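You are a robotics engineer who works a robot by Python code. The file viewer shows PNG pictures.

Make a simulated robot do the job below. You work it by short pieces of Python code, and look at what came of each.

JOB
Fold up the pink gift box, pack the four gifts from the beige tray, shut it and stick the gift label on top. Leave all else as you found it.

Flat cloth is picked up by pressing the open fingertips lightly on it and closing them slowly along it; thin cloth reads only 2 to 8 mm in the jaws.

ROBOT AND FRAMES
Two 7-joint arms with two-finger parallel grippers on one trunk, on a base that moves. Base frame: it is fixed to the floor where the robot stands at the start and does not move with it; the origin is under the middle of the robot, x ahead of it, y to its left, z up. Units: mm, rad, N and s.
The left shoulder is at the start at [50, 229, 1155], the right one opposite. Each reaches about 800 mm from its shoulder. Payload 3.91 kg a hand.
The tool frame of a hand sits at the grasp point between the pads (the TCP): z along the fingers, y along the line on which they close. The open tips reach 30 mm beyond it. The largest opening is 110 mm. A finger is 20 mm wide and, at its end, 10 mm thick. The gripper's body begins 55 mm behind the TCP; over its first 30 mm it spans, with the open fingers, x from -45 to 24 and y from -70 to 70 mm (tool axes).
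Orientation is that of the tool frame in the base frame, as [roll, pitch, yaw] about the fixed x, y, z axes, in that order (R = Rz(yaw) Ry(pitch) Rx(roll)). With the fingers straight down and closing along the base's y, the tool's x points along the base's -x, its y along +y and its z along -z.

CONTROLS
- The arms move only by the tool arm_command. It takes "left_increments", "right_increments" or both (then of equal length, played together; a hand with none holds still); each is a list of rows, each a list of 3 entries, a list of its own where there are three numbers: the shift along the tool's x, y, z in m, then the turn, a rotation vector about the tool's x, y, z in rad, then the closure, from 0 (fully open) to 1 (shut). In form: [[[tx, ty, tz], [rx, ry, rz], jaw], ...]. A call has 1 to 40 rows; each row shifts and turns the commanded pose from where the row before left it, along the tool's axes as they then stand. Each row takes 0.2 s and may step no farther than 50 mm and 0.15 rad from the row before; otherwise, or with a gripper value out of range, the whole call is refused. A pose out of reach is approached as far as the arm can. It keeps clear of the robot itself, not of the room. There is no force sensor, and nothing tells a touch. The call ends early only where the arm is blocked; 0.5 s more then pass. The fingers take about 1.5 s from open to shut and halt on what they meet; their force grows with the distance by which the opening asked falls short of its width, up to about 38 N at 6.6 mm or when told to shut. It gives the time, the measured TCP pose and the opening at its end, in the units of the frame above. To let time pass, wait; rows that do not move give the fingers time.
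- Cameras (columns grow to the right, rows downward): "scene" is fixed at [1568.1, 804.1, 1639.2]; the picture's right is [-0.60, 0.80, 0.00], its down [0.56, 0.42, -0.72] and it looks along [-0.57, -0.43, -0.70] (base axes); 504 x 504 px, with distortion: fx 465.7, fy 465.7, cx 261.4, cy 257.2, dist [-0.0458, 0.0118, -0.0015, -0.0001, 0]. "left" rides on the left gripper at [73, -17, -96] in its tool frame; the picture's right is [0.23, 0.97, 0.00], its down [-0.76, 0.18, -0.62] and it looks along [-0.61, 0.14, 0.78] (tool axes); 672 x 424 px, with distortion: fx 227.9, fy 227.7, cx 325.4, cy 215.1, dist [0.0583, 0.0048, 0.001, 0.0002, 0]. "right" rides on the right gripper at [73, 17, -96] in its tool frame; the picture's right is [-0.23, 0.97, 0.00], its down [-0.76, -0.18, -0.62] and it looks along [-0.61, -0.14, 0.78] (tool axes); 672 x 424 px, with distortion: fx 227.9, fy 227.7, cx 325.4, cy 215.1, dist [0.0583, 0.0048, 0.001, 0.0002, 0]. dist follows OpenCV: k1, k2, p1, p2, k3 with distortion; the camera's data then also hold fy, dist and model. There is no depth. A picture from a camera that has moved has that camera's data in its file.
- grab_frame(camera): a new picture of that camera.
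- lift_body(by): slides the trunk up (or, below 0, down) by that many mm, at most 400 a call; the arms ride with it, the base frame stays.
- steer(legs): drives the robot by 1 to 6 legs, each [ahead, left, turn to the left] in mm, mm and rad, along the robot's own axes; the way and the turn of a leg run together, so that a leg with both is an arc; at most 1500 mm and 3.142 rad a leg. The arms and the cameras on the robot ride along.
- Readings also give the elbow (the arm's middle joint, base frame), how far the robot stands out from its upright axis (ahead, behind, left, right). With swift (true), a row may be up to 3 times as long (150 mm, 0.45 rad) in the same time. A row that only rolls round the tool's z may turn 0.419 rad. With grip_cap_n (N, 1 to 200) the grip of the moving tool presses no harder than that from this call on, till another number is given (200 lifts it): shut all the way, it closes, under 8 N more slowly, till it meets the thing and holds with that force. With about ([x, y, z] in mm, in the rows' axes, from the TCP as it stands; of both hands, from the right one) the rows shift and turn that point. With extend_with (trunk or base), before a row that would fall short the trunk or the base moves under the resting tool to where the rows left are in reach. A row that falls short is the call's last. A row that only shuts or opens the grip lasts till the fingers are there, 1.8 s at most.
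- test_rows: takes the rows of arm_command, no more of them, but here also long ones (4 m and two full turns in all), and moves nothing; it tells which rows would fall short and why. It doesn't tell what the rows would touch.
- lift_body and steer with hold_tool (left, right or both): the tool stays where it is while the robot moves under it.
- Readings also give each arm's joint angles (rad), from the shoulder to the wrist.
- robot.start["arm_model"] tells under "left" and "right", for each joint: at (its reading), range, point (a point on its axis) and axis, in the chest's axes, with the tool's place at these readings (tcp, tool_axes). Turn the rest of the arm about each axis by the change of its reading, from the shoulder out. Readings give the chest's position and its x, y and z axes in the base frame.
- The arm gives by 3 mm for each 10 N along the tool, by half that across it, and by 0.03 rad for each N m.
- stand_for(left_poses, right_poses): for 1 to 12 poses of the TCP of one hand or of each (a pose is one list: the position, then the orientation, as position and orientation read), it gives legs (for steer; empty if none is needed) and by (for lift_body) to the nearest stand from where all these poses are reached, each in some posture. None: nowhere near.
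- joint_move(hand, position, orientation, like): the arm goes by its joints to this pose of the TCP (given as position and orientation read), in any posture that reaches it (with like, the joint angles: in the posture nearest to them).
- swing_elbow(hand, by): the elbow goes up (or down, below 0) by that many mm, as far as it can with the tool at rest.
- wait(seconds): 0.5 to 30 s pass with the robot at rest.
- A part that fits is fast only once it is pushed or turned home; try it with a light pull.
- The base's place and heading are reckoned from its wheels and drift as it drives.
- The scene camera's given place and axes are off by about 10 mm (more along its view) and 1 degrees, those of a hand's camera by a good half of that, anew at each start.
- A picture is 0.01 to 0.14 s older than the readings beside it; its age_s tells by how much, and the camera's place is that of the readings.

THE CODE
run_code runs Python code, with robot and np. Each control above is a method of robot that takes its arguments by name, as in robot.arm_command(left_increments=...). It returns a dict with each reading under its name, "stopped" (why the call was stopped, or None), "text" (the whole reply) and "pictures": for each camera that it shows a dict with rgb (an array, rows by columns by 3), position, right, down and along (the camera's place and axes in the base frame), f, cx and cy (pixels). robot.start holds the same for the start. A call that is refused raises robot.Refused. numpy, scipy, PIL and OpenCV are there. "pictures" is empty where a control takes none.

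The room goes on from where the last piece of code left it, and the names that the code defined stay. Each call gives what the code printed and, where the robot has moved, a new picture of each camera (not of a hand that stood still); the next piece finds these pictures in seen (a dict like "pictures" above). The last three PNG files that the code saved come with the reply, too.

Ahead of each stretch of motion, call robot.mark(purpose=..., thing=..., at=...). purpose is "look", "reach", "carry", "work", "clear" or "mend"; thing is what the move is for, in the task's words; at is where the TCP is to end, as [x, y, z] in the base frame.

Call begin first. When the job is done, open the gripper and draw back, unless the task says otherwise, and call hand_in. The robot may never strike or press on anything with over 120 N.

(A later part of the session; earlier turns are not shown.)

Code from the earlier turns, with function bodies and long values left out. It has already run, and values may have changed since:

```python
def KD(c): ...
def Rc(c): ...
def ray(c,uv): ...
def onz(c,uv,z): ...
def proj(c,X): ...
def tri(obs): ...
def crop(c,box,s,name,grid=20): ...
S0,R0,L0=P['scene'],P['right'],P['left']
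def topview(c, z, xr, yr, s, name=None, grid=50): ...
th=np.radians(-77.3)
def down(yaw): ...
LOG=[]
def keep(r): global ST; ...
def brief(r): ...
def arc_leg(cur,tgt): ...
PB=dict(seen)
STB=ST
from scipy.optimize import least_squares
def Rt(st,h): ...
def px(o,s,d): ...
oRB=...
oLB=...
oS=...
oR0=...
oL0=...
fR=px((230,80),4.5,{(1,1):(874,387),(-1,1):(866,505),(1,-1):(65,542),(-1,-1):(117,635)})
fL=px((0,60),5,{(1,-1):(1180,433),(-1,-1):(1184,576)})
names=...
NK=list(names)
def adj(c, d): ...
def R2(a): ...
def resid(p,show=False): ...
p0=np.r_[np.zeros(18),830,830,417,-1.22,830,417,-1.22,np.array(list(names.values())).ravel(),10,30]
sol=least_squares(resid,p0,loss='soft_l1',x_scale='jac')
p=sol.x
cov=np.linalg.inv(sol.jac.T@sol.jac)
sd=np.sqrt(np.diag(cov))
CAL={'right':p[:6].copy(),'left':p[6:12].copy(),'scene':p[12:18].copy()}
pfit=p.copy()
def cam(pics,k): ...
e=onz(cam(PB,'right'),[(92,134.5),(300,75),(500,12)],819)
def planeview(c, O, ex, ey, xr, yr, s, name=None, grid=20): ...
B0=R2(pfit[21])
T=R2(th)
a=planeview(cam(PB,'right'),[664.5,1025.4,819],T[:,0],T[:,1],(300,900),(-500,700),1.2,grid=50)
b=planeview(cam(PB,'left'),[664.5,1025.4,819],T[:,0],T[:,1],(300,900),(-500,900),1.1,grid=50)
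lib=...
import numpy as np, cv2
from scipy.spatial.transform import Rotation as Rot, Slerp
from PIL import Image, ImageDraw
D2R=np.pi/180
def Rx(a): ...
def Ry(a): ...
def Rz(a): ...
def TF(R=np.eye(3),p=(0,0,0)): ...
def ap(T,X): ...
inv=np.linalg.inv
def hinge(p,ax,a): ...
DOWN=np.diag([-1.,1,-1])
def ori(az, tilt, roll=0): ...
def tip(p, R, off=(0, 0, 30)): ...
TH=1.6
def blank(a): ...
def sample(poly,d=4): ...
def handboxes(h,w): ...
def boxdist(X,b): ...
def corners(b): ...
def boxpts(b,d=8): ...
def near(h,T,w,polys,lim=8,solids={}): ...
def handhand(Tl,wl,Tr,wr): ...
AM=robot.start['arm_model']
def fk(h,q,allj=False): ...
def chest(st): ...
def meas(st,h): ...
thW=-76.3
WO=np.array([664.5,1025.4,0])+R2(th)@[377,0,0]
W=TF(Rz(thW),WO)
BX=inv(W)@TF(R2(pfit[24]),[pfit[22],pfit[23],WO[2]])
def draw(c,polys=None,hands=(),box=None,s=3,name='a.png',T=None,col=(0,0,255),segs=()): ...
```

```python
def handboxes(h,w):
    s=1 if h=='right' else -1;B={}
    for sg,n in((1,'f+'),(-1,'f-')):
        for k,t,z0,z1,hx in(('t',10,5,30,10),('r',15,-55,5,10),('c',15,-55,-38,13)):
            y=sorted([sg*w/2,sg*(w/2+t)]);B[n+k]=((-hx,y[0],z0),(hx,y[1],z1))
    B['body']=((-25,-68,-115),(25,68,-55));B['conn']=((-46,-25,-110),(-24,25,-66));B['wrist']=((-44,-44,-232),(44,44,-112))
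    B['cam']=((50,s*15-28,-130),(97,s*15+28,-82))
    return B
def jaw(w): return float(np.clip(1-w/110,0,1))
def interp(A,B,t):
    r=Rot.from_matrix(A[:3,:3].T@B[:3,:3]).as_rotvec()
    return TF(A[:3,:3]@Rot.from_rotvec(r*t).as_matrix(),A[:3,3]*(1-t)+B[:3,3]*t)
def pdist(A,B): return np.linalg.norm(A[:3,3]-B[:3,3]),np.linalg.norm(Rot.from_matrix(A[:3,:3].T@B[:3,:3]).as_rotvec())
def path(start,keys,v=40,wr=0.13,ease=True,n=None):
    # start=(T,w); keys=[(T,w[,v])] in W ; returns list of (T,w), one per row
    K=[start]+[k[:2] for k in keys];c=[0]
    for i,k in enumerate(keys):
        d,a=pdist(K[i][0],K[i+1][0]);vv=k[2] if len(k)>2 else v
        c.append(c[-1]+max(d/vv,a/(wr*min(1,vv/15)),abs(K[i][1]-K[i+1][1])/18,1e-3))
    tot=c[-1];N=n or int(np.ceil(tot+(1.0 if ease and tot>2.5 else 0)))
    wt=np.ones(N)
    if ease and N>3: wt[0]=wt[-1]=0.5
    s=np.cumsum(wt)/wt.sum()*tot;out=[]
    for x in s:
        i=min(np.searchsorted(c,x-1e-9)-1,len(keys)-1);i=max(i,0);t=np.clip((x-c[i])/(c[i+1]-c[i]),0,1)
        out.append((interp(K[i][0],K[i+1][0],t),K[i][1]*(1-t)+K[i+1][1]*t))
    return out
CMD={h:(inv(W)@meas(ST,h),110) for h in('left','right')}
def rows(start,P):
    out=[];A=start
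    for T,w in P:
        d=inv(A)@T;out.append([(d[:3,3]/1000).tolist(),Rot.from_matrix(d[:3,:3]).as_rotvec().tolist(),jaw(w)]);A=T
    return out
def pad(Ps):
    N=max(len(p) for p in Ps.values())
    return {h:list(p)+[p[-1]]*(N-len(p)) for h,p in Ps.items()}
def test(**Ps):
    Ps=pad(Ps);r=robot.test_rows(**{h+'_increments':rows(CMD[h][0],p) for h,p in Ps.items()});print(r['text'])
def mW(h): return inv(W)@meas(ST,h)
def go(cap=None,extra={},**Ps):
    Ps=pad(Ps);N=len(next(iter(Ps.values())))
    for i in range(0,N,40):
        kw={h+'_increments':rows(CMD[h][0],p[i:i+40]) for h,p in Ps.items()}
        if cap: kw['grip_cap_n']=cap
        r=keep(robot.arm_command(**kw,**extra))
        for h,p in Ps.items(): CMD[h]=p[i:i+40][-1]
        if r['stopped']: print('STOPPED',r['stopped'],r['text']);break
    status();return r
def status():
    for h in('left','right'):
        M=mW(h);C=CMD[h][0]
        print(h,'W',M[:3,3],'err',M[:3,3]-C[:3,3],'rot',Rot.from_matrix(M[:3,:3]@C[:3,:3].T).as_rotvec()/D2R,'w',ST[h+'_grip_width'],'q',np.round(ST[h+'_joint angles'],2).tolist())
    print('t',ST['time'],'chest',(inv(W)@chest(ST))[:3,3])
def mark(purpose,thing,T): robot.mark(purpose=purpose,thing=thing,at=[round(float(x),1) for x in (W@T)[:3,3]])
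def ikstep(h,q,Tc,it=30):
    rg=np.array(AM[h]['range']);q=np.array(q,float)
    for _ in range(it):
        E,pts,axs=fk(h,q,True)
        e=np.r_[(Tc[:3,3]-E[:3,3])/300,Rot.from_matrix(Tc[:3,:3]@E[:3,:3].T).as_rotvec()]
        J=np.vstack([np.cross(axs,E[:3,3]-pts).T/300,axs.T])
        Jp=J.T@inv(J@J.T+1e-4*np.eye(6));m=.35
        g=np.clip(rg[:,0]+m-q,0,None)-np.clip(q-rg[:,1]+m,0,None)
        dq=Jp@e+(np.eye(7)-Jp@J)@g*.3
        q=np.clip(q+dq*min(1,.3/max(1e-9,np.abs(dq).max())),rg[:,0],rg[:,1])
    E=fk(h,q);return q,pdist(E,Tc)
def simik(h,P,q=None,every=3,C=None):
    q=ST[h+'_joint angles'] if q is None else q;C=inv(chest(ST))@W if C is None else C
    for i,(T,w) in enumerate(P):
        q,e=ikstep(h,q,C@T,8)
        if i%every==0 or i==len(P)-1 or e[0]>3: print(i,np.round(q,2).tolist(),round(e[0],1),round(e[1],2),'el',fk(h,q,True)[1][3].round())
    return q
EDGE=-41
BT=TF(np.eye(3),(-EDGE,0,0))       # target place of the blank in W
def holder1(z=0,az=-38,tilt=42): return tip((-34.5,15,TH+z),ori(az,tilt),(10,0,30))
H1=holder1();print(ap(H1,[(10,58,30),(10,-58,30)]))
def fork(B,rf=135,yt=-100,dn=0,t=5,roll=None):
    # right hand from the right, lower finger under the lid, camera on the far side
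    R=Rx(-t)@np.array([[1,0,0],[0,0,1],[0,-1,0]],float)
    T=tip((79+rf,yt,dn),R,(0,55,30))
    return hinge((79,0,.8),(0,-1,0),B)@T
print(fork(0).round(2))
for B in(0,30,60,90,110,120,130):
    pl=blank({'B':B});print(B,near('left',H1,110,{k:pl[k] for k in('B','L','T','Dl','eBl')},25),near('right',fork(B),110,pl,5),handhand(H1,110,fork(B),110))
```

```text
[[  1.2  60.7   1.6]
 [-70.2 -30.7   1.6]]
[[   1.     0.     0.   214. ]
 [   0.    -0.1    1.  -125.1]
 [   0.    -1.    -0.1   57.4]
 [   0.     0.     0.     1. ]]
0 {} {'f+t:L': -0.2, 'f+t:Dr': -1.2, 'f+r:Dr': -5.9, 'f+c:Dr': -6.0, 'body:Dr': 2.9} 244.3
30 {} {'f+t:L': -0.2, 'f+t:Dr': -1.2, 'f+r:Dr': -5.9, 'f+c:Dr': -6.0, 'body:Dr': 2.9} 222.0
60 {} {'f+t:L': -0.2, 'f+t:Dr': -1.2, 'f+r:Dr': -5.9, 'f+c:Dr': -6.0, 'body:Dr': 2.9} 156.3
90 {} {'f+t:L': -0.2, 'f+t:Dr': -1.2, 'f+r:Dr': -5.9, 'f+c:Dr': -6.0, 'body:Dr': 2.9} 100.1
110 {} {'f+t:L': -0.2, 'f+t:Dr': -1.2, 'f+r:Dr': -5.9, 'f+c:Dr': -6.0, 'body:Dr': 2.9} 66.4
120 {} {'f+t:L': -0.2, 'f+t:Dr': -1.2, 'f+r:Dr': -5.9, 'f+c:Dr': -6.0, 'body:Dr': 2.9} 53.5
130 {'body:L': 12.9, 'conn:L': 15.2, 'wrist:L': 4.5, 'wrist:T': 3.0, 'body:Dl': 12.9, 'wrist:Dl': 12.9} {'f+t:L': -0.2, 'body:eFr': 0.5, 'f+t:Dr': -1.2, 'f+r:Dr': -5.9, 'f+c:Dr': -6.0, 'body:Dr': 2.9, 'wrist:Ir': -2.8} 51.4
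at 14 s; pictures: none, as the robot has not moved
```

```python
kl=[(BX@holder1(40),110),(BX@holder1(0),110),(BT@holder1(0),110)]
PL=path(CMD['left'],kl);simik('left',PL);test(left=PL)
pre=BT@fork(0,yt=-215,dn=45,t=15)
for sgn in(1,-1):
    mid=TF(ori(90,40,0 if sgn>0 else 180),(150,-180,190))
    kr=[(mid,110),(pre,110),(BT@fork(0,dn=25),110)]+[(BT@fork(b),110) for b in range(20,121,20)]
    PR=path(CMD['right'],kr);print(sgn,len(PR));simik('right',PR,every=4)
    test(right=path(CMD['right'],kr,v=80,wr=.3))
```

```text
0 [-0.38, 2.04, 0.48, 1.81, 2.0, -1.5, 0.4] 0.0 0.0 el [121. 502. 131.]
3 [-0.63, 2.19, 0.58, 1.91, 1.92, -1.07, 0.52] 0.0 0.0 el [174. 476. 142.]
6 [-0.92, 2.38, 0.7, 1.9, 1.65, -0.73, 0.74] 0.0 0.0 el [245. 434. 129.]
9 [-1.15, 2.57, 0.77, 1.75, 1.19, -0.5, 1.1] 27.9 0.06 el [300. 386.  96.]
10 [-1.15, 2.57, 0.78, 1.7, 0.98, -0.45, 1.28] 86.1 0.16 el [300. 386.  96.]
11 [-1.15, 2.57, 0.77, 1.65, 0.74, -0.42, 1.48] 140.4 0.25 el [300. 386.  96.]
12 [-1.15, 2.57, 0.74, 1.67, 0.54, -0.43, 1.67] 169.2 0.3 el [300. 387.  95.]
13 [-1.15, 2.57, 0.72, 1.79, 0.43, -0.51, 1.78] 149.3 0.27 el [300. 387.  95.]
14 [-1.15, 2.57, 0.72, 1.92, 0.35, -0.6, 1.85] 135.9 0.26 el [300. 387.  95.]
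15 [-1.15, 2.57, 0.71, 2.04, 0.29, -0.69, 1.91] 128.9 0.26 el [300. 387.  95.]
16 [-1.15, 2.57, 0.71, 2.16, 0.24, -0.8, 1.96] 128.5 0.27 el [300. 387.  95.]
17 [-1.15, 2.57, 0.71, 2.27, 0.19, -0.92, 2.0] 134.9 0.3 el [300. 387.  95.]
18 [-1.15, 2.57, 0.71, 2.33, 0.17, -0.98, 2.02] 140.7 0.32 el [300. 387.  95.]
left hand would fall short: row 10, 11, 12, 13 (row 10: joint 1, 2 at its end (1 is at the shoulder); short by 20.0 mm and 0.035 rad; another posture of the arm reaches the last pose; with extend_with the robot looks for a place from which the rows are in reach)
1 46
0 [1.77, 0.25, -1.41, 1.62, -1.38, 1.74, -1.8] 0.0 0.0 el [ 349. -286.   63.]
4 [1.66, 0.52, -1.38, 1.77, -1.5, 1.53, -2.4] 0.0 0.0 el [ 327. -366.   28.]
8 [1.44, 0.72, -1.23, 1.75, -1.48, 1.38, -3.0] 0.0 0.13 el [ 294. -420.  -25.]
12 [1.1, 0.68, -0.8, 1.5, -1.46, 1.55, -3.0] 0.9 0.95 el [ 279. -413. -101.]
16 [0.93, 0.6, -0.55, 1.36, -1.54, 1.53, -3.0] 2.6 1.61 el [ 269. -395. -144.]
17 [0.89, 0.58, -0.5, 1.32, -1.53, 1.51, -3.0] 3.2 1.77 el [ 267. -391. -152.]
18 [0.87, 0.55, -0.46, 1.27, -1.53, 1.5, -3.0] 3.9 1.95 el [ 267. -385. -159.]
19 [0.85, 0.52, -0.4, 1.21, -1.52, 1.5, -3.0] 4.6 2.13 el [ 267. -376. -166.]
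20 [0.85, 0.48, -0.35, 1.13, -1.51, 1.52, -3.0] 5.4 2.32 el [ 270. -367. -170.]
21 [0.85, 0.44, -0.3, 1.03, -1.51, 1.54, -3.0] 6.2 2.51 el [ 276. -356. -171.]
22 [0.88, 0.4, -0.25, 0.9, -1.51, 1.58, -3.0] 7.2 2.72 el [ 285. -345. -168.]
23 [0.94, 0.36, -0.21, 0.73, -1.51, 1.63, -3.0] 8.3 2.94 el [ 297. -334. -156.]
24 [1.0, 0.33, -0.2, 0.57, -1.51, 1.66, -2.4] 9.3 2.53 el [ 309. -326. -141.]
25 [1.19, 0.3, -0.27, 0.33, -1.56, 1.75, -0.57] 39.2 0.52 el [ 334. -314.  -94.]
26 [1.11, 0.29, -0.24, 0.33, -1.52, 1.77, -0.25] 34.1 0.07 el [ 326. -314. -114.]
27 [1.07, 0.23, -0.22, 0.33, -1.49, 1.72, -0.21] 32.2 0.02 el [ 325. -297. -127.]
28 [1.04, 0.17, -0.2, 0.33, -1.46, 1.68, -0.21] 32.2 0.02 el [ 324. -278. -138.]
29 [1.03, 0.14, -0.19, 0.33, -1.45, 1.65, -0.31] 23.2 0.01 el [ 323. -270. -142.]
30 [1.01, 0.15, -0.18, 0.38, -1.44, 1.64, -0.41] 11.0 0.0 el [ 320. -271. -147.]
32 [0.85, 0.18, -0.14, 0.72, -1.42, 1.6, -0.49] 0.0 0.0 el [ 292. -282. -188.]
36 [0.55, 0.23, -0.06, 1.31, -1.39, 1.54, -0.71] 0.0 0.0 el [ 224. -297. -248.]
40 [0.28, 0.22, 0.02, 1.64, -1.38, 1.53, -1.16] 0.0 0.0 el [ 154. -297. -285.]
44 [0.06, 0.17, 0.09, 1.75, -1.36, 1.58, -1.78] 0.0 0.0 el [  87. -284. -304.]
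45 [0.03, 0.17, 0.1, 1.76, -1.36, 1.58, -1.86] 0.0 0.0 el [  80. -282. -305.]
right hand would fall short: row 5, 6, 7, 8, 9, 10, 11, 12, 13, 14, 15, 16, 17 (row 5: joint 7 at its end (1 is at the shoulder); short by 40.0 mm and 0.297 rad; another posture of the arm reaches the last pose; with extend_with the robot looks for a place from which the rows are in reach)
-1 46
0 [1.77, 0.24, -1.42, 1.58, -1.35, 1.75, -1.7] 0.0 0.0 el [ 349. -284.   63.]
4 [1.69, 0.46, -1.44, 1.56, -1.24, 1.6, -1.49] 0.0 0.0 el [ 334. -349.   37.]
8 [1.58, 0.65, -1.42, 1.5, -1.16, 1.47, -1.29] 0.0 0.0 el [ 309. -400.    5.]
12 [1.47, 0.8, -1.4, 1.43, -1.07, 1.3, -1.09] 0.0 0.0 el [ 280. -437.  -20.]
16 [1.4, 0.69, -1.4, 1.08, -0.87, 1.41, -0.93] 0.0 0.0 el [ 298. -412.  -40.]
20 [1.34, 0.5, -1.39, 0.59, -0.69, 1.59, -0.74] 0.0 0.0 el [ 325. -360.  -61.]
22 [1.35, 0.25, -1.38, 0.03, -0.63, 1.81, -0.72] 7.2 0.01 el [ 348. -286.  -64.]
23 [1.32, 0.26, -1.36, 0.03, -0.6, 1.8, -0.61] 14.8 0.01 el [ 346. -290.  -70.]
24 [1.3, 0.27, -1.33, 0.03, -0.57, 1.79, -0.5] 23.1 0.01 el [ 345. -293.  -75.]
25 [1.29, 0.28, -1.31, 0.03, -0.54, 1.78, -0.41] 30.7 0.01 el [ 343. -295.  -80.]
26 [1.26, 0.25, -1.28, 0.03, -0.51, 1.75, -0.36] 31.0 0.01 el [ 342. -287.  -88.]
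27 [1.23, 0.2, -1.25, 0.03, -0.48, 1.71, -0.36] 28.9 0.0 el [ 342. -271.  -98.]
28 [1.19, 0.14, -1.22, 0.03, -0.45, 1.67, -0.38] 29.6 0.01 el [ 340. -253. -108.]
29 [1.19, 0.12, -1.21, 0.03, -0.45, 1.65, -0.49] 18.6 0.01 el [ 340. -249. -110.]
30 [1.14, 0.25, -1.2, 0.3, -0.44, 1.52, -0.56] 6.6 0.0 el [ 330. -289. -121.]
32 [1.06, 0.46, -1.16, 0.75, -0.45, 1.31, -0.71] 0.0 0.0 el [ 303. -351. -134.]
36 [0.88, 0.73, -1.03, 1.32, -0.49, 1.05, -1.08] 0.0 0.0 el [ 244. -422. -147.]
40 [0.61, 0.86, -0.87, 1.64, -0.53, 0.93, -1.6] 0.0 0.0 el [ 183. -454. -167.]
44 [0.31, 0.87, -0.72, 1.75, -0.57, 0.95, -2.22] 0.0 0.0 el [ 128. -458. -195.]
45 [0.27, 0.87, -0.7, 1.76, -0.57, 0.96, -2.3] 0.0 0.0 el [ 122. -457. -199.]
right hand would fall short: row 11, 12, 13, 14 (row 11: the arm is stretched; short by 20.0 mm and 0.209 rad; another posture of the arm reaches the last pose; with extend_with the robot looks for a place from which the rows are in reach)
at 14 s; pictures: scene
```

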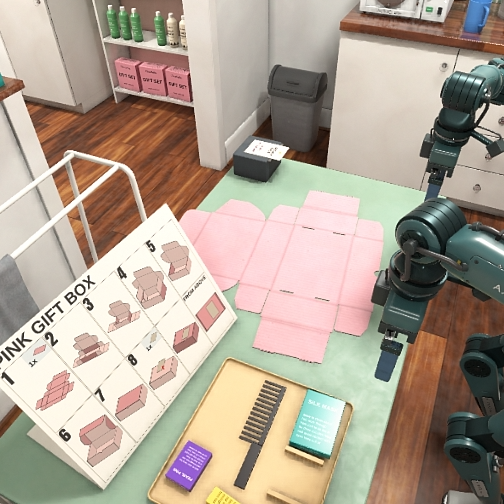

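```python
def allik(h,T,n=60,C=None,seed=0):
    C=inv(chest(ST))@W if C is None else C;rg=np.array(AM[h]['range']);rs=np.random.RandomState(seed);out=[]
    for i in range(n):
        q,e=ikstep(h,rs.uniform(rg[:,0],rg[:,1]),C@T,60)
        if e[0]<1 and e[1]<.01: out.append(q)
    return sorted(out,key=lambda q:(np.sign(q[5]),q[0]))
for q in allik('left',BX@holder1(60),40): print(np.round(q,2).tolist(),fk('left',q,True)[1][3].round())
```

```text
[0.53, -0.17, -0.13, 1.61, 0.14, -1.46, -0.29] [ 221.  173. -254.]
[0.55, -0.06, -0.24, 1.61, 0.23, -1.44, -0.18] [ 227.  204. -254.]
[0.55, -0.06, -0.24, 1.61, 0.23, -1.43, -0.18] [ 228.  206. -254.]
[0.55, -0.06, -0.25, 1.61, 0.24, -1.43, -0.17] [ 228.  207. -254.]
[0.55, -0.05, -0.25, 1.61, 0.24, -1.43, -0.17] [ 228.  207. -254.]
[0.55, -0.05, -0.25, 1.61, 0.24, -1.43, -0.17] [ 228.  207. -254.]
[0.55, -0.05, -0.25, 1.61, 0.24, -1.43, -0.17] [ 228.  208. -253.]
[0.56, -0.01, -0.3, 1.61, 0.28, -1.42, -0.12] [ 232.  220. -252.]
[0.58, 0.04, -0.34, 1.61, 0.32, -1.41, -0.08] [ 235.  234. -249.]
[0.75, 0.33, -0.71, 1.61, 0.56, -1.26, 0.24] [ 264.  316. -208.]
[0.81, 0.39, -0.82, 1.61, 0.62, -1.21, 0.33] [ 272.  333. -191.]
[0.98, 0.5, -1.07, 1.61, 0.73, -1.09, 0.49] [ 288.  361. -149.]
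[1.03, 0.52, -1.16, 1.61, 0.76, -1.05, 0.53] [ 293.  367. -135.]
[1.7, 0.49, -2.08, 1.61, 0.97, -0.58, 1.06] [331. 360.  25.]
[1.79, 0.44, -2.22, 1.61, 0.96, -0.5, 1.17] [334. 346.  50.]
[0.94, 0.48, -1.02, 1.61, -2.43, 1.11, -2.69] [ 285.  356. -158.]
[0.95, 0.48, -1.04, 1.61, -2.42, 1.11, -2.68] [ 286.  358. -156.]
[0.96, 0.49, -1.04, 1.61, -2.42, 1.1, -2.67] [ 287.  358. -154.]
[0.96, 0.49, -1.05, 1.61, -2.42, 1.1, -2.67] [ 287.  359. -153.]
[1.03, 0.52, -1.15, 1.61, -2.38, 1.05, -2.61] [ 293.  367. -137.]
[1.78, 0.44, -2.22, 1.61, -2.18, 0.51, -1.97] [333. 346.  49.]
[1.79, 0.43, -2.23, 1.61, -2.18, 0.5, -1.96] [334. 344.  52.]
at 14 s; pictures: none, as the robot has not moved
```

```python
def fork(B,rf=128,yt=-98,dn=0,t=5,yaw=None):
    yaw=15*max(0,1-B/60) if yaw is None else yaw
    R=Rz(-yaw)@Rx(-t)@np.array([[1,0,0],[0,0,1],[0,-1,0]],float)
    T=tip((79+rf,yt,dn),R,(0,55,30))
    return hinge((79,0,.8),(0,-1,0),B)@T
pre=BT@fork(0,rf=100,yt=-212,dn=50,t=12)
mid=TF(ori(80,35,150),(90,-130,220))
kr=[(mid,110),(pre,110)]
k2=kr+[(BT@fork(0,dn=25),110)]+[(BT@fork(b),110) for b in range(20,121,20)]
simik('right',path(CMD['right'],k2),every=4);test(right=path(CMD['right'],k2,v=80,wr=.3))
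like=[1.0,0.5,-1.1,1.6,0.74,-1.08,0.5]
hov=BX@holder1(75)
q1,e=ikstep('left',like,inv(chest(ST))@W@hov);q0=np.array(ST['left_joint angles'])
for t in np.linspace(0,1,7): print((inv(W)@chest(ST)@fk('left',q0+(q1-q0)*t))[:3,3])
```

```text
0 [1.76, 0.25, -1.41, 1.6, -1.35, 1.75, -1.7] 0.0 0.0 el [ 349. -286.   62.]
4 [1.67, 0.51, -1.4, 1.7, -1.3, 1.54, -1.41] 0.0 0.0 el [ 328. -364.   32.]
8 [1.55, 0.77, -1.36, 1.79, -1.29, 1.32, -1.15] 0.0 0.0 el [ 287. -430.   -1.]
12 [1.44, 0.86, -1.34, 1.68, -1.15, 1.21, -0.97] 0.0 0.0 el [ 265. -452.  -24.]
16 [1.33, 0.84, -1.33, 1.44, -0.92, 1.22, -0.83] 0.0 0.0 el [ 266. -447.  -47.]
20 [1.24, 0.8, -1.31, 1.21, -0.7, 1.23, -0.65] 0.0 0.0 el [ 268. -438.  -71.]
24 [1.15, 0.76, -1.3, 1.02, -0.5, 1.2, -0.41] 0.0 0.0 el [ 269. -429.  -93.]
28 [1.07, 0.66, -1.28, 0.89, -0.35, 1.1, -0.21] 0.0 0.0 el [ 278. -403. -119.]
32 [0.99, 0.5, -1.19, 0.83, -0.34, 1.1, -0.54] 0.0 0.0 el [ 290. -360. -148.]
36 [0.92, 0.65, -1.1, 1.15, -0.41, 1.07, -0.93] 0.0 0.0 el [ 261. -402. -149.]
40 [0.76, 0.81, -0.98, 1.5, -0.49, 0.97, -1.35] 0.0 0.0 el [ 213. -442. -157.]
44 [0.47, 0.88, -0.82, 1.71, -0.53, 0.92, -1.93] 0.0 0.0 el [ 156. -459. -180.]
47 [0.3, 0.86, -0.73, 1.73, -0.56, 0.96, -2.33] 0.0 0.0 el [ 126. -455. -199.]
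every row is in reach
[ 35.2 396.5 282.5]
[ 35.7 466.5 230.4]
[ 49.8 480.7 156. ]
[ 88.4 434.4  87.3]
[143.4 336.2  50.9]
[193.6 203.3  59.1]
[215.9  55.5 105.6]
at 14 s; pictures: scene
```

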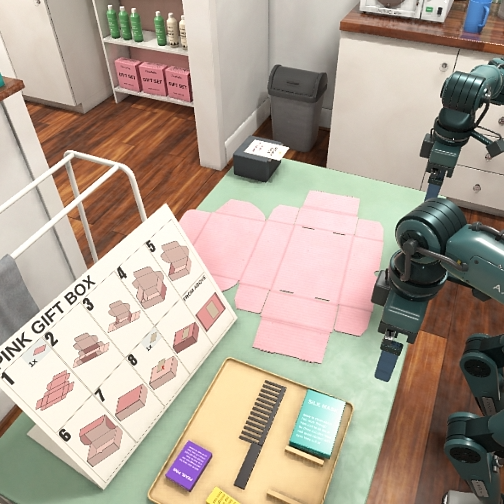

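```python
mark('reach','pink gift box',pre)
go(right=path(CMD['right'],kr,v=45,wr=.145))
def jmove(h,T,like,w=None):
    Tb=W@T
    r=keep(robot.joint_move(hand=h,position=Tb[:3,3].tolist(),orientation=Rot.from_matrix(Tb[:3,:3]).as_euler('xyz').tolist(),like=list(map(float,like))))
    CMD[h]=(T,CMD[h][1]);print(r['stopped']);status()
hov=BX@TF(p=(-30,20,0))@holder1(150)
mark('reach','pink gift box',BX@holder1(0))
jmove('left',hov,like)
```

```text
left W [ 36.1 397.8 283.1] err [0.  0.1 0. ] rot [0. 0. 0.] w 109.7 q [-0.34, 2.02, 0.46, 1.78, 2.0, -1.56, 0.39]
right W [ 216.2 -230.9  109.9] err [ 0.8 -1.6 -0.1] rot [ 0.  -0.  -0.1] w 109.9 q [1.02, 0.72, -1.12, 0.91, -0.51, 1.17, -0.13]
t 19.2 chest [-376.1    3.1  336.9]
None
left W [183.9  71.4 180.3] err [ 0.3 -0.  -0.3] rot [0.1 0.  0.3] w 109.7 q [1.08, 0.58, -0.99, 1.83, 0.85, -1.31, 0.55]
right W [ 216.4 -230.6  109.6] err [ 1.  -1.3 -0.4] rot [-0.2 -0.2 -0. ] w 109.9 q [1.03, 0.72, -1.15, 0.91, -0.48, 1.17, -0.14]
t 22.5 chest [-375.9    3.2  336.8]
at 23 s; pictures: scene, right, left
```

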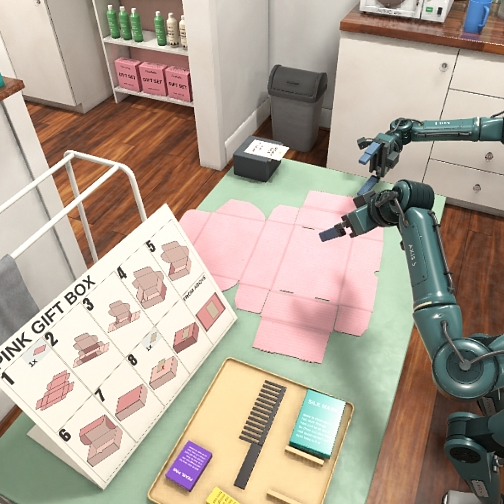

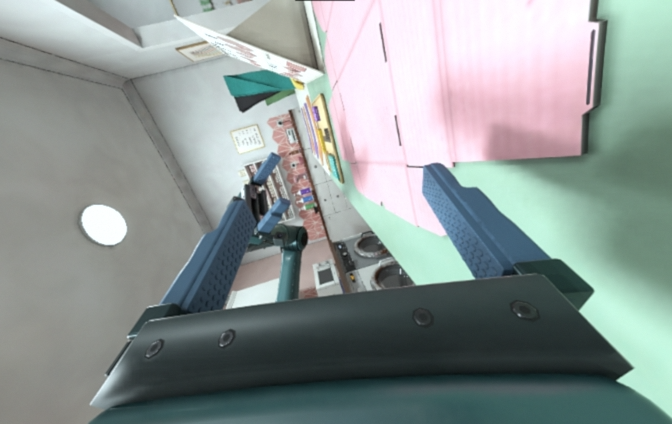

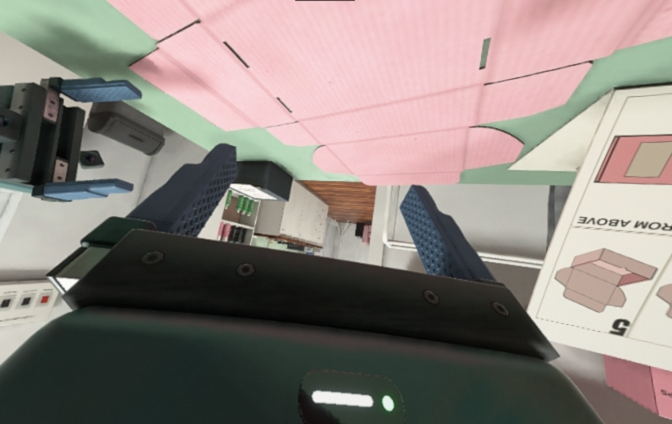

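```python
PC=dict(seen);STC=ST
def slots(): 
    return [((sx*25.6,sy*116.7,TH),(sx*58,sy*116.7,TH)) for sx in(1,-1) for sy in(1,-1)]
draw(cam(PC,'right'),blank({}),box=(300,0,640,260),s=4.4,name='a.png',T=W@BX,segs=slots())
draw(cam(PC,'left'),blank({}),box=(100,0,672,220),s=2.8,name='b.png',T=W@BX,segs=slots())
crop(PC['left'],(0,40,200,240),6,'c.png');
```

```text
at 23 s; pictures: a.png, b.png, c.png
```

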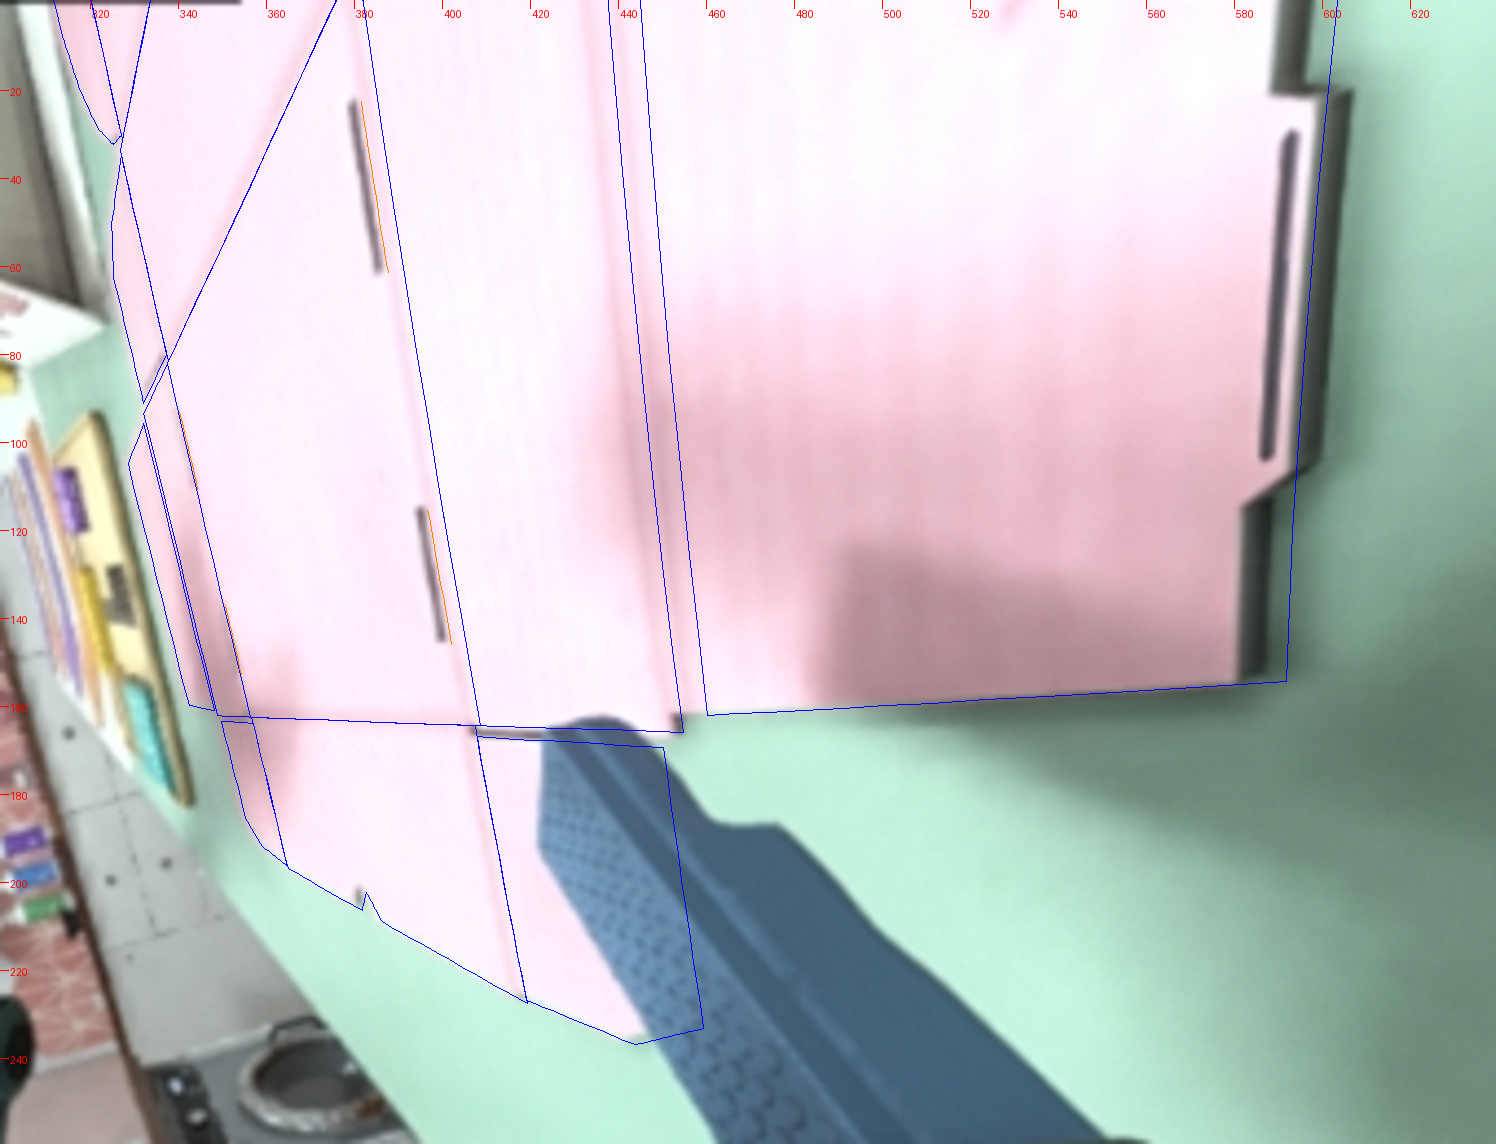

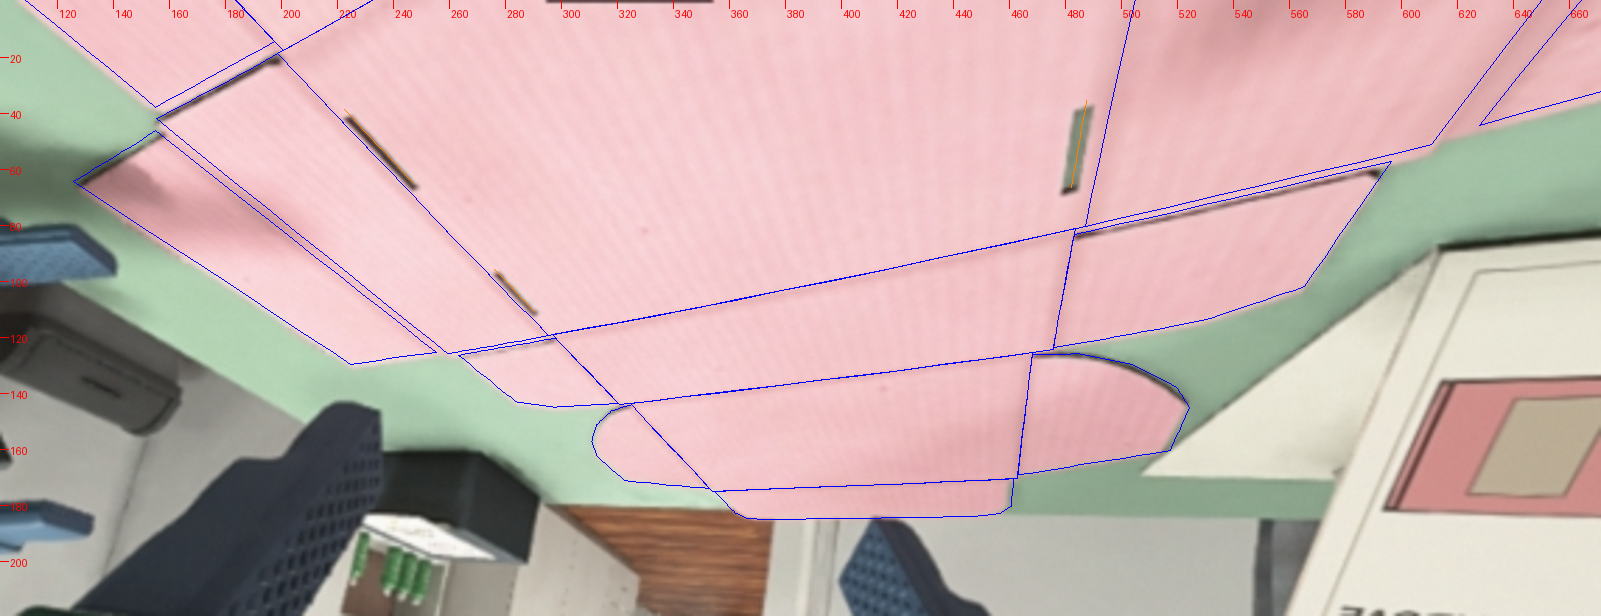

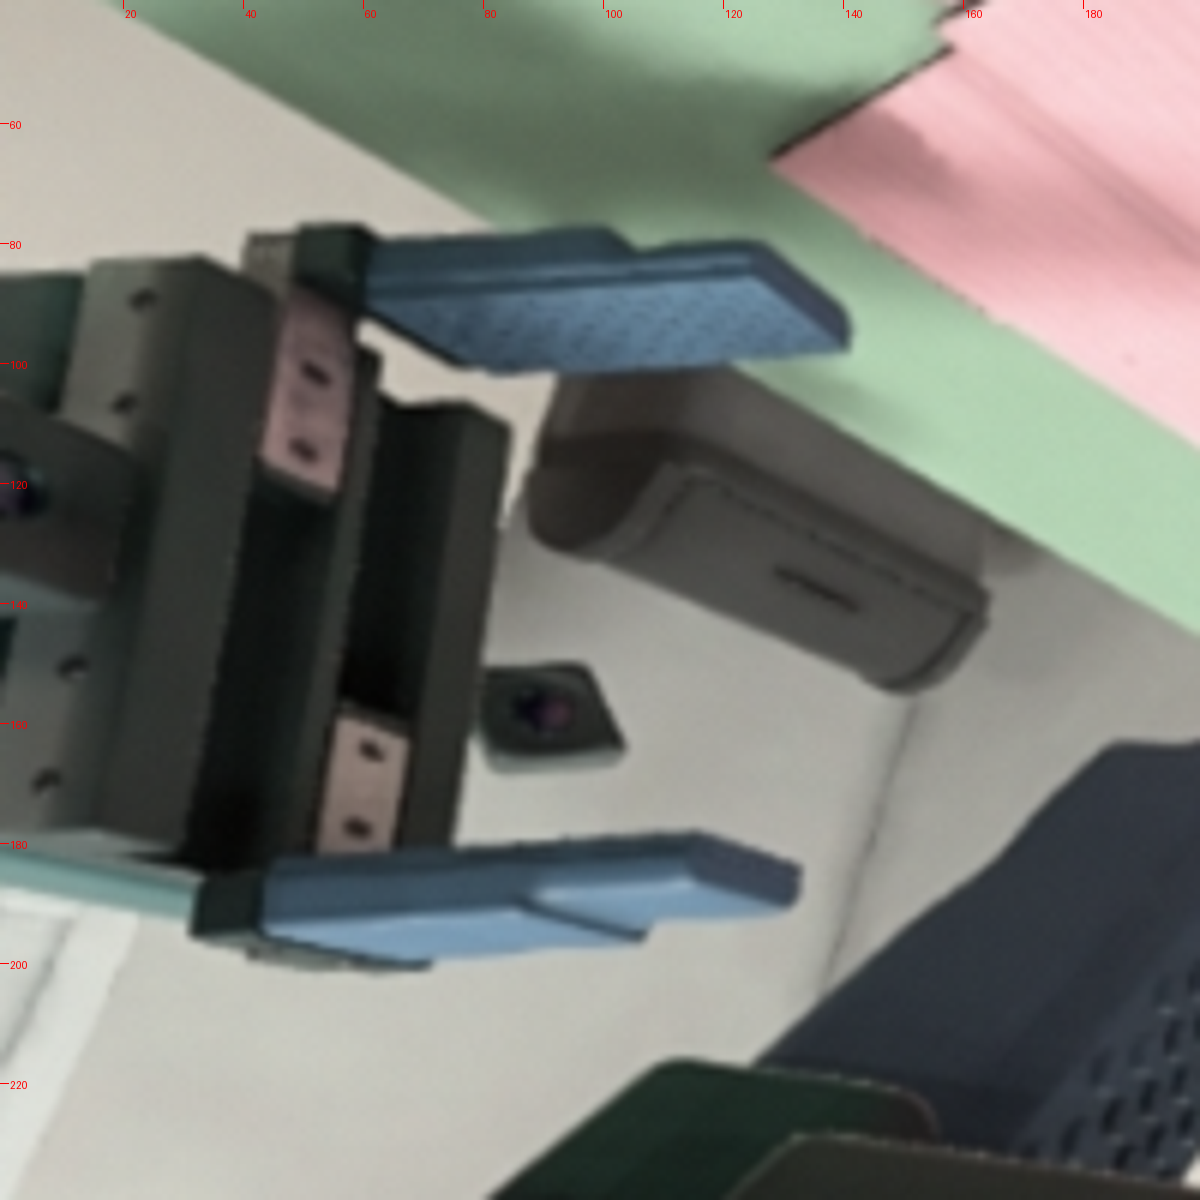

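```python
oRC=px((300,0),4.4,{('so',1,-1):(354,100),('si',1,-1):(381,272),('si',-1,-1):(422,508),('so',-1,-1):(444,641),('ic',-1,-1):(1238,682),('ce',-1,-1):(472,731),('no',-1,-1):(385,922)})
oLC=px((100,0),2.8,{('so',-1,-1):(347,118),('si',-1,-1):(416,188),('si',1,-1):(497,273),('so',1,-1):(536,314),('si',1,1):(1084,107),('so',1,1):(1070,189),('ce',1,1):(1075,234),('ce',-1,-1):(280,57),('ic',-1,-1):(80,185),('ic',1,-1):(351,365),('cs',1,1):(1304,288),('ce',1,-1):(556,338)})
def resid2(p,show=False):
    out=[resid(p,show)];z=p[18];ps=p[22:25];sh=p[25:41].reshape(-1,2)
    for nm,c,o in[('RC',adj(PC['right'],p[0:6]),oRC),('LC',adj(PC['left'],p[6:12]),oLC)]:
        X=np.array([[k[1]*sh[NK.index(k[0])][0],k[2]*sh[NK.index(k[0])][1],0] for k in o])@R2(ps[2]).T+[ps[0],ps[1],z]
        e=proj(c,X)-np.array(list(o.values()));out.append(e.ravel()/0.7)
        if show: print(nm,e.ravel())
    return np.concatenate(out)
sol=least_squares(resid2,pfit,loss='soft_l1',x_scale='jac');p=sol.x;resid2(p,True)
sd=np.sqrt(np.diag(inv(sol.jac.T@sol.jac)))
with np.printoptions(precision=4):
    print(p[:6],p[6:12],p[12:18],sep='\n');print('z',p[18],sd[18],p[19:22],p[22:25],sd[22:25]);print(dict(zip(NK,p[25:41].reshape(-1,2).round(1).tolist())),p[41:])
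CAL={'right':p[:6].copy(),'left':p[6:12].copy(),'scene':p[12:18].copy()};pfit=p.copy()
# scene camera expressed in the present odometry frame
ODO=TF(R2(p[24]),[p[22],p[23],0])@inv(TF(R2(p[21]),[p[19],p[20],0]))
def cam(pics,k):
    c=adj(pics[k],CAL[k])
    if k=='scene':
        c['position']=ap(ODO,c['position'])
        for a in('right','down','along'): c[a]=ODO[:3,:3]@c[a]
    return c
BX=inv(W)@TF(R2(p[24]),[p[22],p[23],WO[2]]);print(BX[:3,3],np.degrees(np.arctan2(BX[1,0],BX[0,0])))
print(ap(inv(W),onz(cam(PB,'right'),[(92,134.5),(300,75),(500,12)],p[18]-2)))
```

```text
RB 0.38 0.9
LB 0.41 1.07
S 0.36 0.92
R0 0.35 0.87
L0 0.41 0.69
right [-0.5 -0.2 -0.1  0.3 -0.  -0.3  0.2  0.7]
left [ 0.6  0.1  0.3 -0.7  0.3  0.1 -0.1 -0.3]
RC [ 0.   0.6 -0.   0.1 -0.3  0.2  0.1  0.2  0.4 -0.5 -1.  -0.2 -2.2 -0.4]
LC [-0.  -1.2 -0.3 -0.4 -0.4 -0.2 -0.3  0.   0.2 -0.4  0.1  0.8  0.6  0.7 -0.2 -0.7 -0.8  0.6  0.6  0.8 -0.3  1.1 -1.   0.9]
[ 0.0051  0.0059 -0.0127 -4.0919 -8.137   0.2321]
[-0.001  -0.0027 -0.0045  2.3759  2.9255 -2.8139]
[-0.0056 -0.0094  0.0054  5.6701  0.586   7.2558]
z 821.6806479060587 0.3811757805439418 [839.2026 416.3661  -1.2106] [847.4225 411.2589  -1.1989] [0.393  0.2988 0.0012]
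{'ct': [151.4, 169.6], 'cs': [138.6, 194.5], 'wt': [155.9, 120.2], 'ce': [80.5, 121.0], 'ic': [73.0, 283.1], 'so': [57.8, 116.8], 'si': [25.6, 116.7], 'no': [156.6, 11.1]} [ 9.1905 28.7111]
[263.   38.8   0. ] 7.605324289324662
[[   2.4 -362.2    1.1]
 [  -1.3  -29.3    1.1]
 [   3.2  211.7    1.1]]
at 23 s; pictures: none, as the robot has not moved
```

```python
Wold=W.copy();WO[2]=819.5;W=TF(Rz(thW),WO);TH=2.2
for h in CMD: CMD[h]=(inv(W)@Wold@CMD[h][0],CMD[h][1])
BX[2,3]=0
mark('reach','pink gift box',BX@holder1(0))
go(left=path(CMD['left'],[(BX@holder1(12),110),(BX@holder1(-3),110,6)]))
print(ap(inv(BX)@mW('left'),[(10,58,30),(10,-58,30)]))
```

```text
left W [216.9  56.1  32.7] err [0.9 0.6 4.5] rot [-0.1 -0.4 -0. ] w 109.7 q [0.89, 0.47, -1.1, 1.52, 0.65, -0.96, 0.48]
right W [ 215.9 -230.6  109.5] err [ 0.5 -1.3  0.4] rot [-0.2 -0.3 -0. ] w 109.9 q [1.03, 0.72, -1.15, 0.91, -0.48, 1.17, -0.14]
t 24.4 chest [-376.     4.2  335.3]
[[  2.4  61.1   3.9]
 [-69.  -30.3   3.7]]
at 24 s; pictures: scene, left
```

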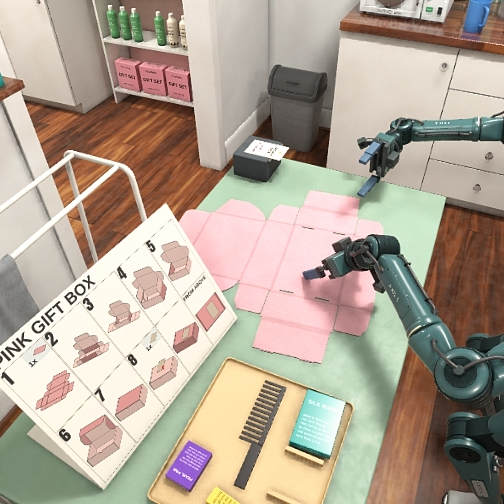

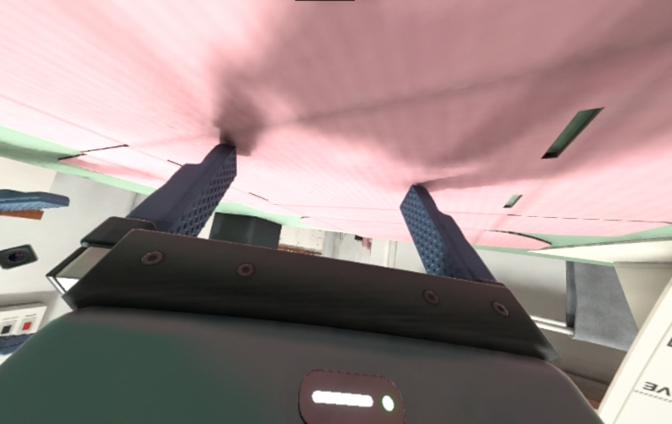

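```python
Hs=BX@holder1(-1.3);He=BT@holder1(-1.3)
mark('work','pink gift box',He)
go(left=path(CMD['left'],[(interp(Hs,He,.02),110,8),(interp(Hs,He,.2),110,18)]))
Bnow=interp(Hs,He,.2)@inv(holder1(-1.3))
print(ap(mW('left'),[(10,58,30),(10,-58,30)]))
```

```text
left W [173.   48.1  32.2] err [ 1.  -0.9  2.3] rot [-0.3 -0.4  0.1] w 109.7 q [0.82, 0.52, -1.11, 1.7, 0.58, -1.02, 0.56]
right W [ 216.2 -230.5  109. ] err [ 0.8 -1.2 -0.1] rot [-0.  -0.2 -0. ] w 109.9 q [1.03, 0.72, -1.15, 0.91, -0.48, 1.17, -0.14]
t 25.6 chest [-375.5    4.1  335.2]
[[214.6  90.5   3.3]
 [153.4  -8.    3.4]]
at 26 s; pictures: scene, left
```

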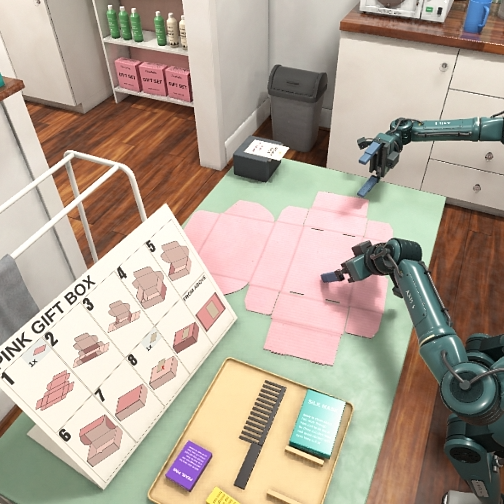

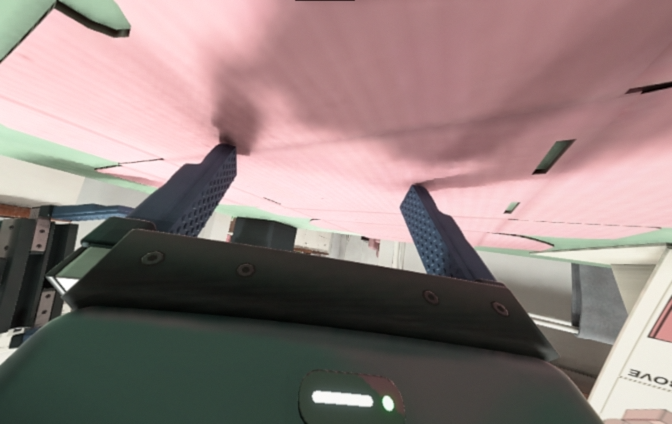

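```python
draw(cam(seen,'scene'),blank({}),box=(170,170,430,400),s=4,name='a.png',T=W@Bnow,segs=slots())
g=robot.grab_frame(camera='right')['pictures']
draw(cam(g,'right'),blank({}),box=(300,0,672,300),s=3,name='b.png',T=W@Bnow,segs=slots());
```

```text
at 26 s; pictures: a.png, b.png
```

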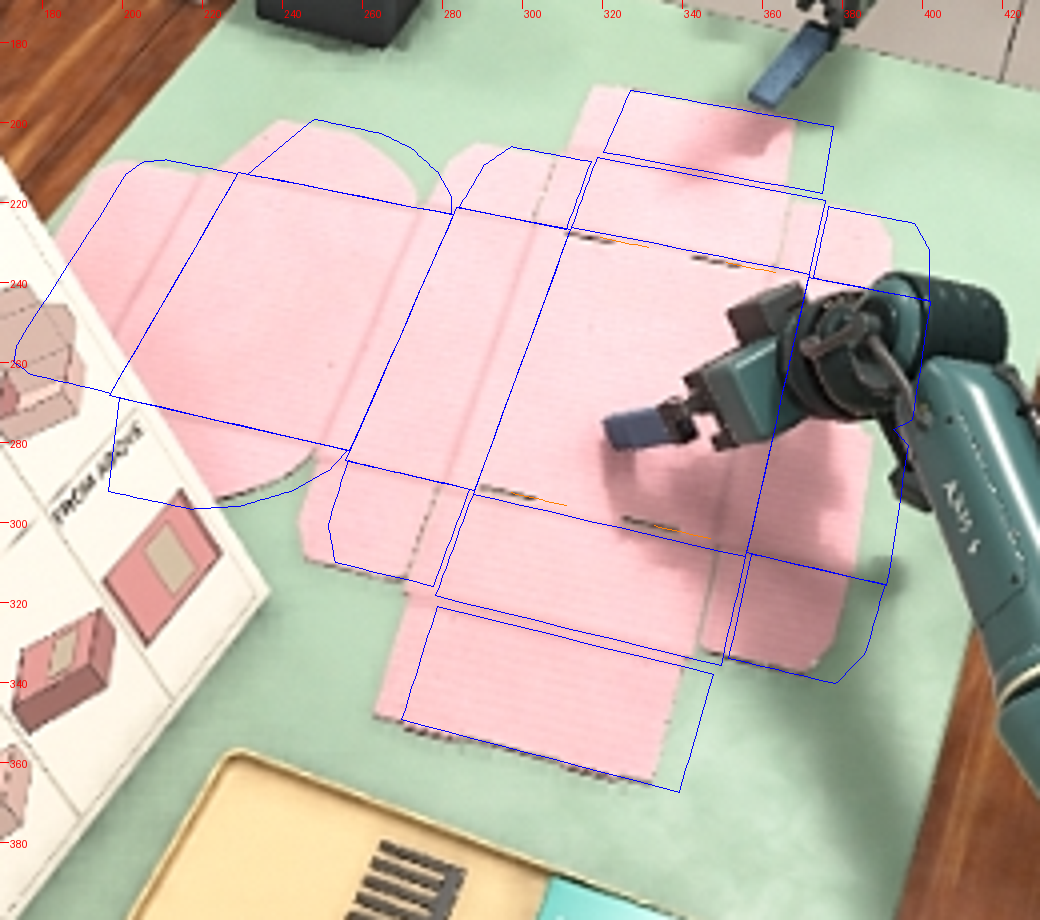

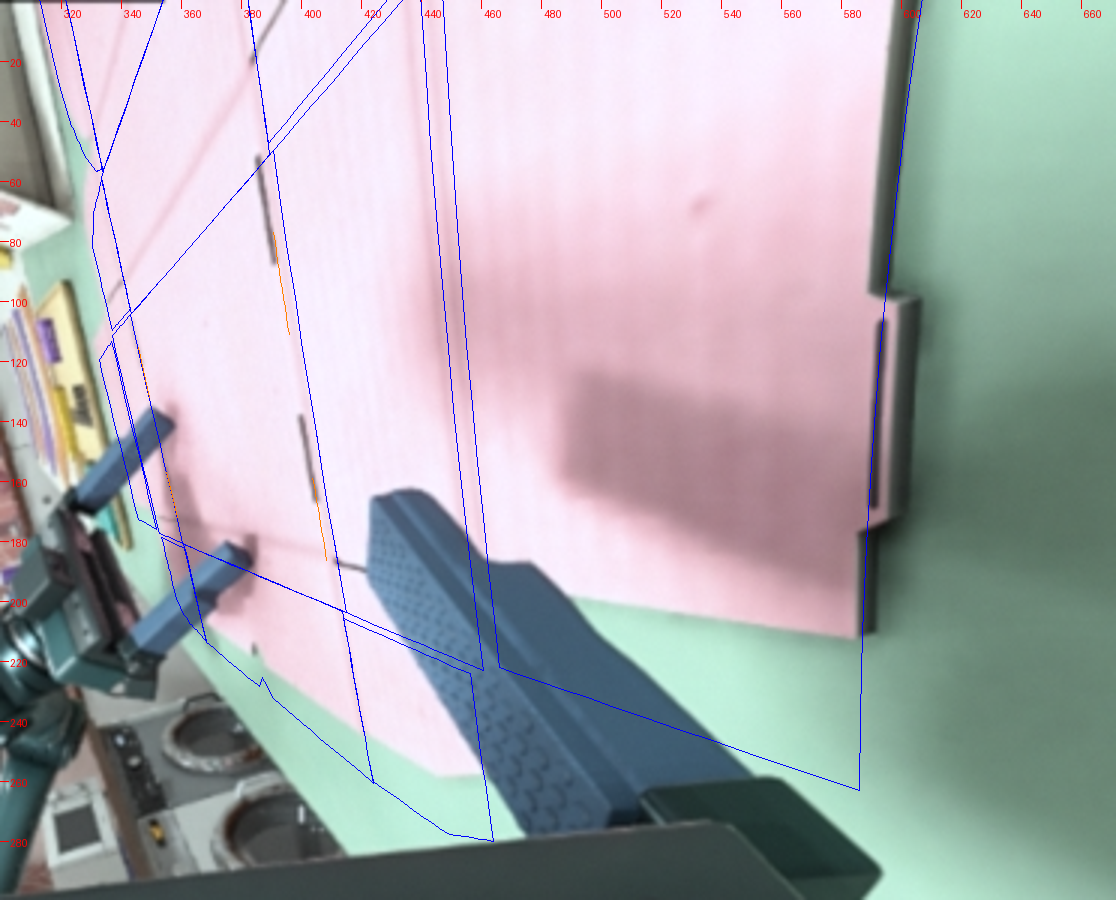

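```python
SH=dict(zip(NK,pfit[25:41].reshape(-1,2)))
def fitflat(obs,T0):
    def f(x):
        T=W@TF(Rz(x[2]),(x[0],x[1],0));o=[]
        for c,d in obs:
            X=ap(T,[[k[1]*SH[k[0]][0],k[2]*SH[k[0]][1],TH] for k in d]);o.append((proj(c,X)-np.array(list(d.values()))).ravel())
        return np.concatenate(o)
    s=least_squares(f,[T0[0,3],T0[1,3],np.degrees(np.arctan2(T0[1,0],T0[0,0]))],loss='soft_l1');print('fit',s.x,'res',s.fun)
    return TF(Rz(s.x[2]),(s.x[0],s.x[1],0))
o1=px((300,0),3,{('so',1,-1):(260,157),('si',1,-1):(277,263),('si',-1,-1):(303,415),('so',-1,-1):(318,503),('ic',-1,-1):(858,637)})
o2=px((170,170),4,{('ic',1,1):(374,715),('ic',-1,1):(653,783),('ic',1,-1):(592,85),('cs',1,1):(305,555),('so',1,1):(482,487),('si',1,1):(536,497),('si',-1,1):(623,519),('so',-1,1):(679,530)})
B1=fitflat([(cam(g,'right'),o1),(cam(seen,'scene'),o2)],Bnow);print(Bnow[:3,3],np.degrees(np.arctan2(Bnow[1,0],Bnow[0,0])))
print(ap(inv(B1)@mW('left'),[(10,58,30),(10,-58,30)]))
draw(cam(g,'right'),hands=[('left',meas(ST,'left'),110)],box=(320,120,400,220),s=12,name='a.png')
crop(seen['left'],(180,100,480,230),5,'b.png');
print(LOG[-1]['text'])
```

```text
fit [239.   33.8   7.3] res [ 0.  -0.2  0.   0.5 -0.2  0.4 -0.  -0.2  0.2 -0.2 -0.1 -0.3 -0.3 -0.5  0.6 -0.1  0.3  1.  -0.4  0.3 -0.2  0.7 -0.  -0.1 -0.   0.2]
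[218.7  31.    0. ] 6.084259431459736
[[-17.1  59.4   3.3]
 [-90.2 -30.6   3.4]]
time: 25.6
left_position: [835.1, 500.9, 851.7]
left_orientation: [-3.14, 0.742, 1.255]
left_grip_width: 109.7
left_joint angles: [0.822, 0.525, -1.107, 1.705, 0.579, -1.018, 0.559]
left_elbow: [1078.3, 845.3, 972.8]
right_position: [574.6, 393.0, 928.5]
right_orientation: [-1.78, -0.004, -1.594]
right_grip_width: 109.9
right_joint angles: [1.033, 0.719, -1.154, 0.911, -0.485, 1.168, -0.141]
right_elbow: [306.3, 677.4, 1034.0]
left joints allow a turn about the tool's z of: [4.887, -2.967]
trunk travel left (down, up): [-375.0, 128.0]
robot x, y, heading: [664.6, 1025.4, -1.366]
stands out: [671.0, 295.0, 439.0, 487.0]
chest position: [662.4, 1023.4, 1154.7]
chest axes: [[0.2055, -0.9787, 0.0003], [0.9787, 0.2055, 0.0], [-0.0001, 0.0003, 1.0]]
at 26 s; pictures: a.png, b.png
```

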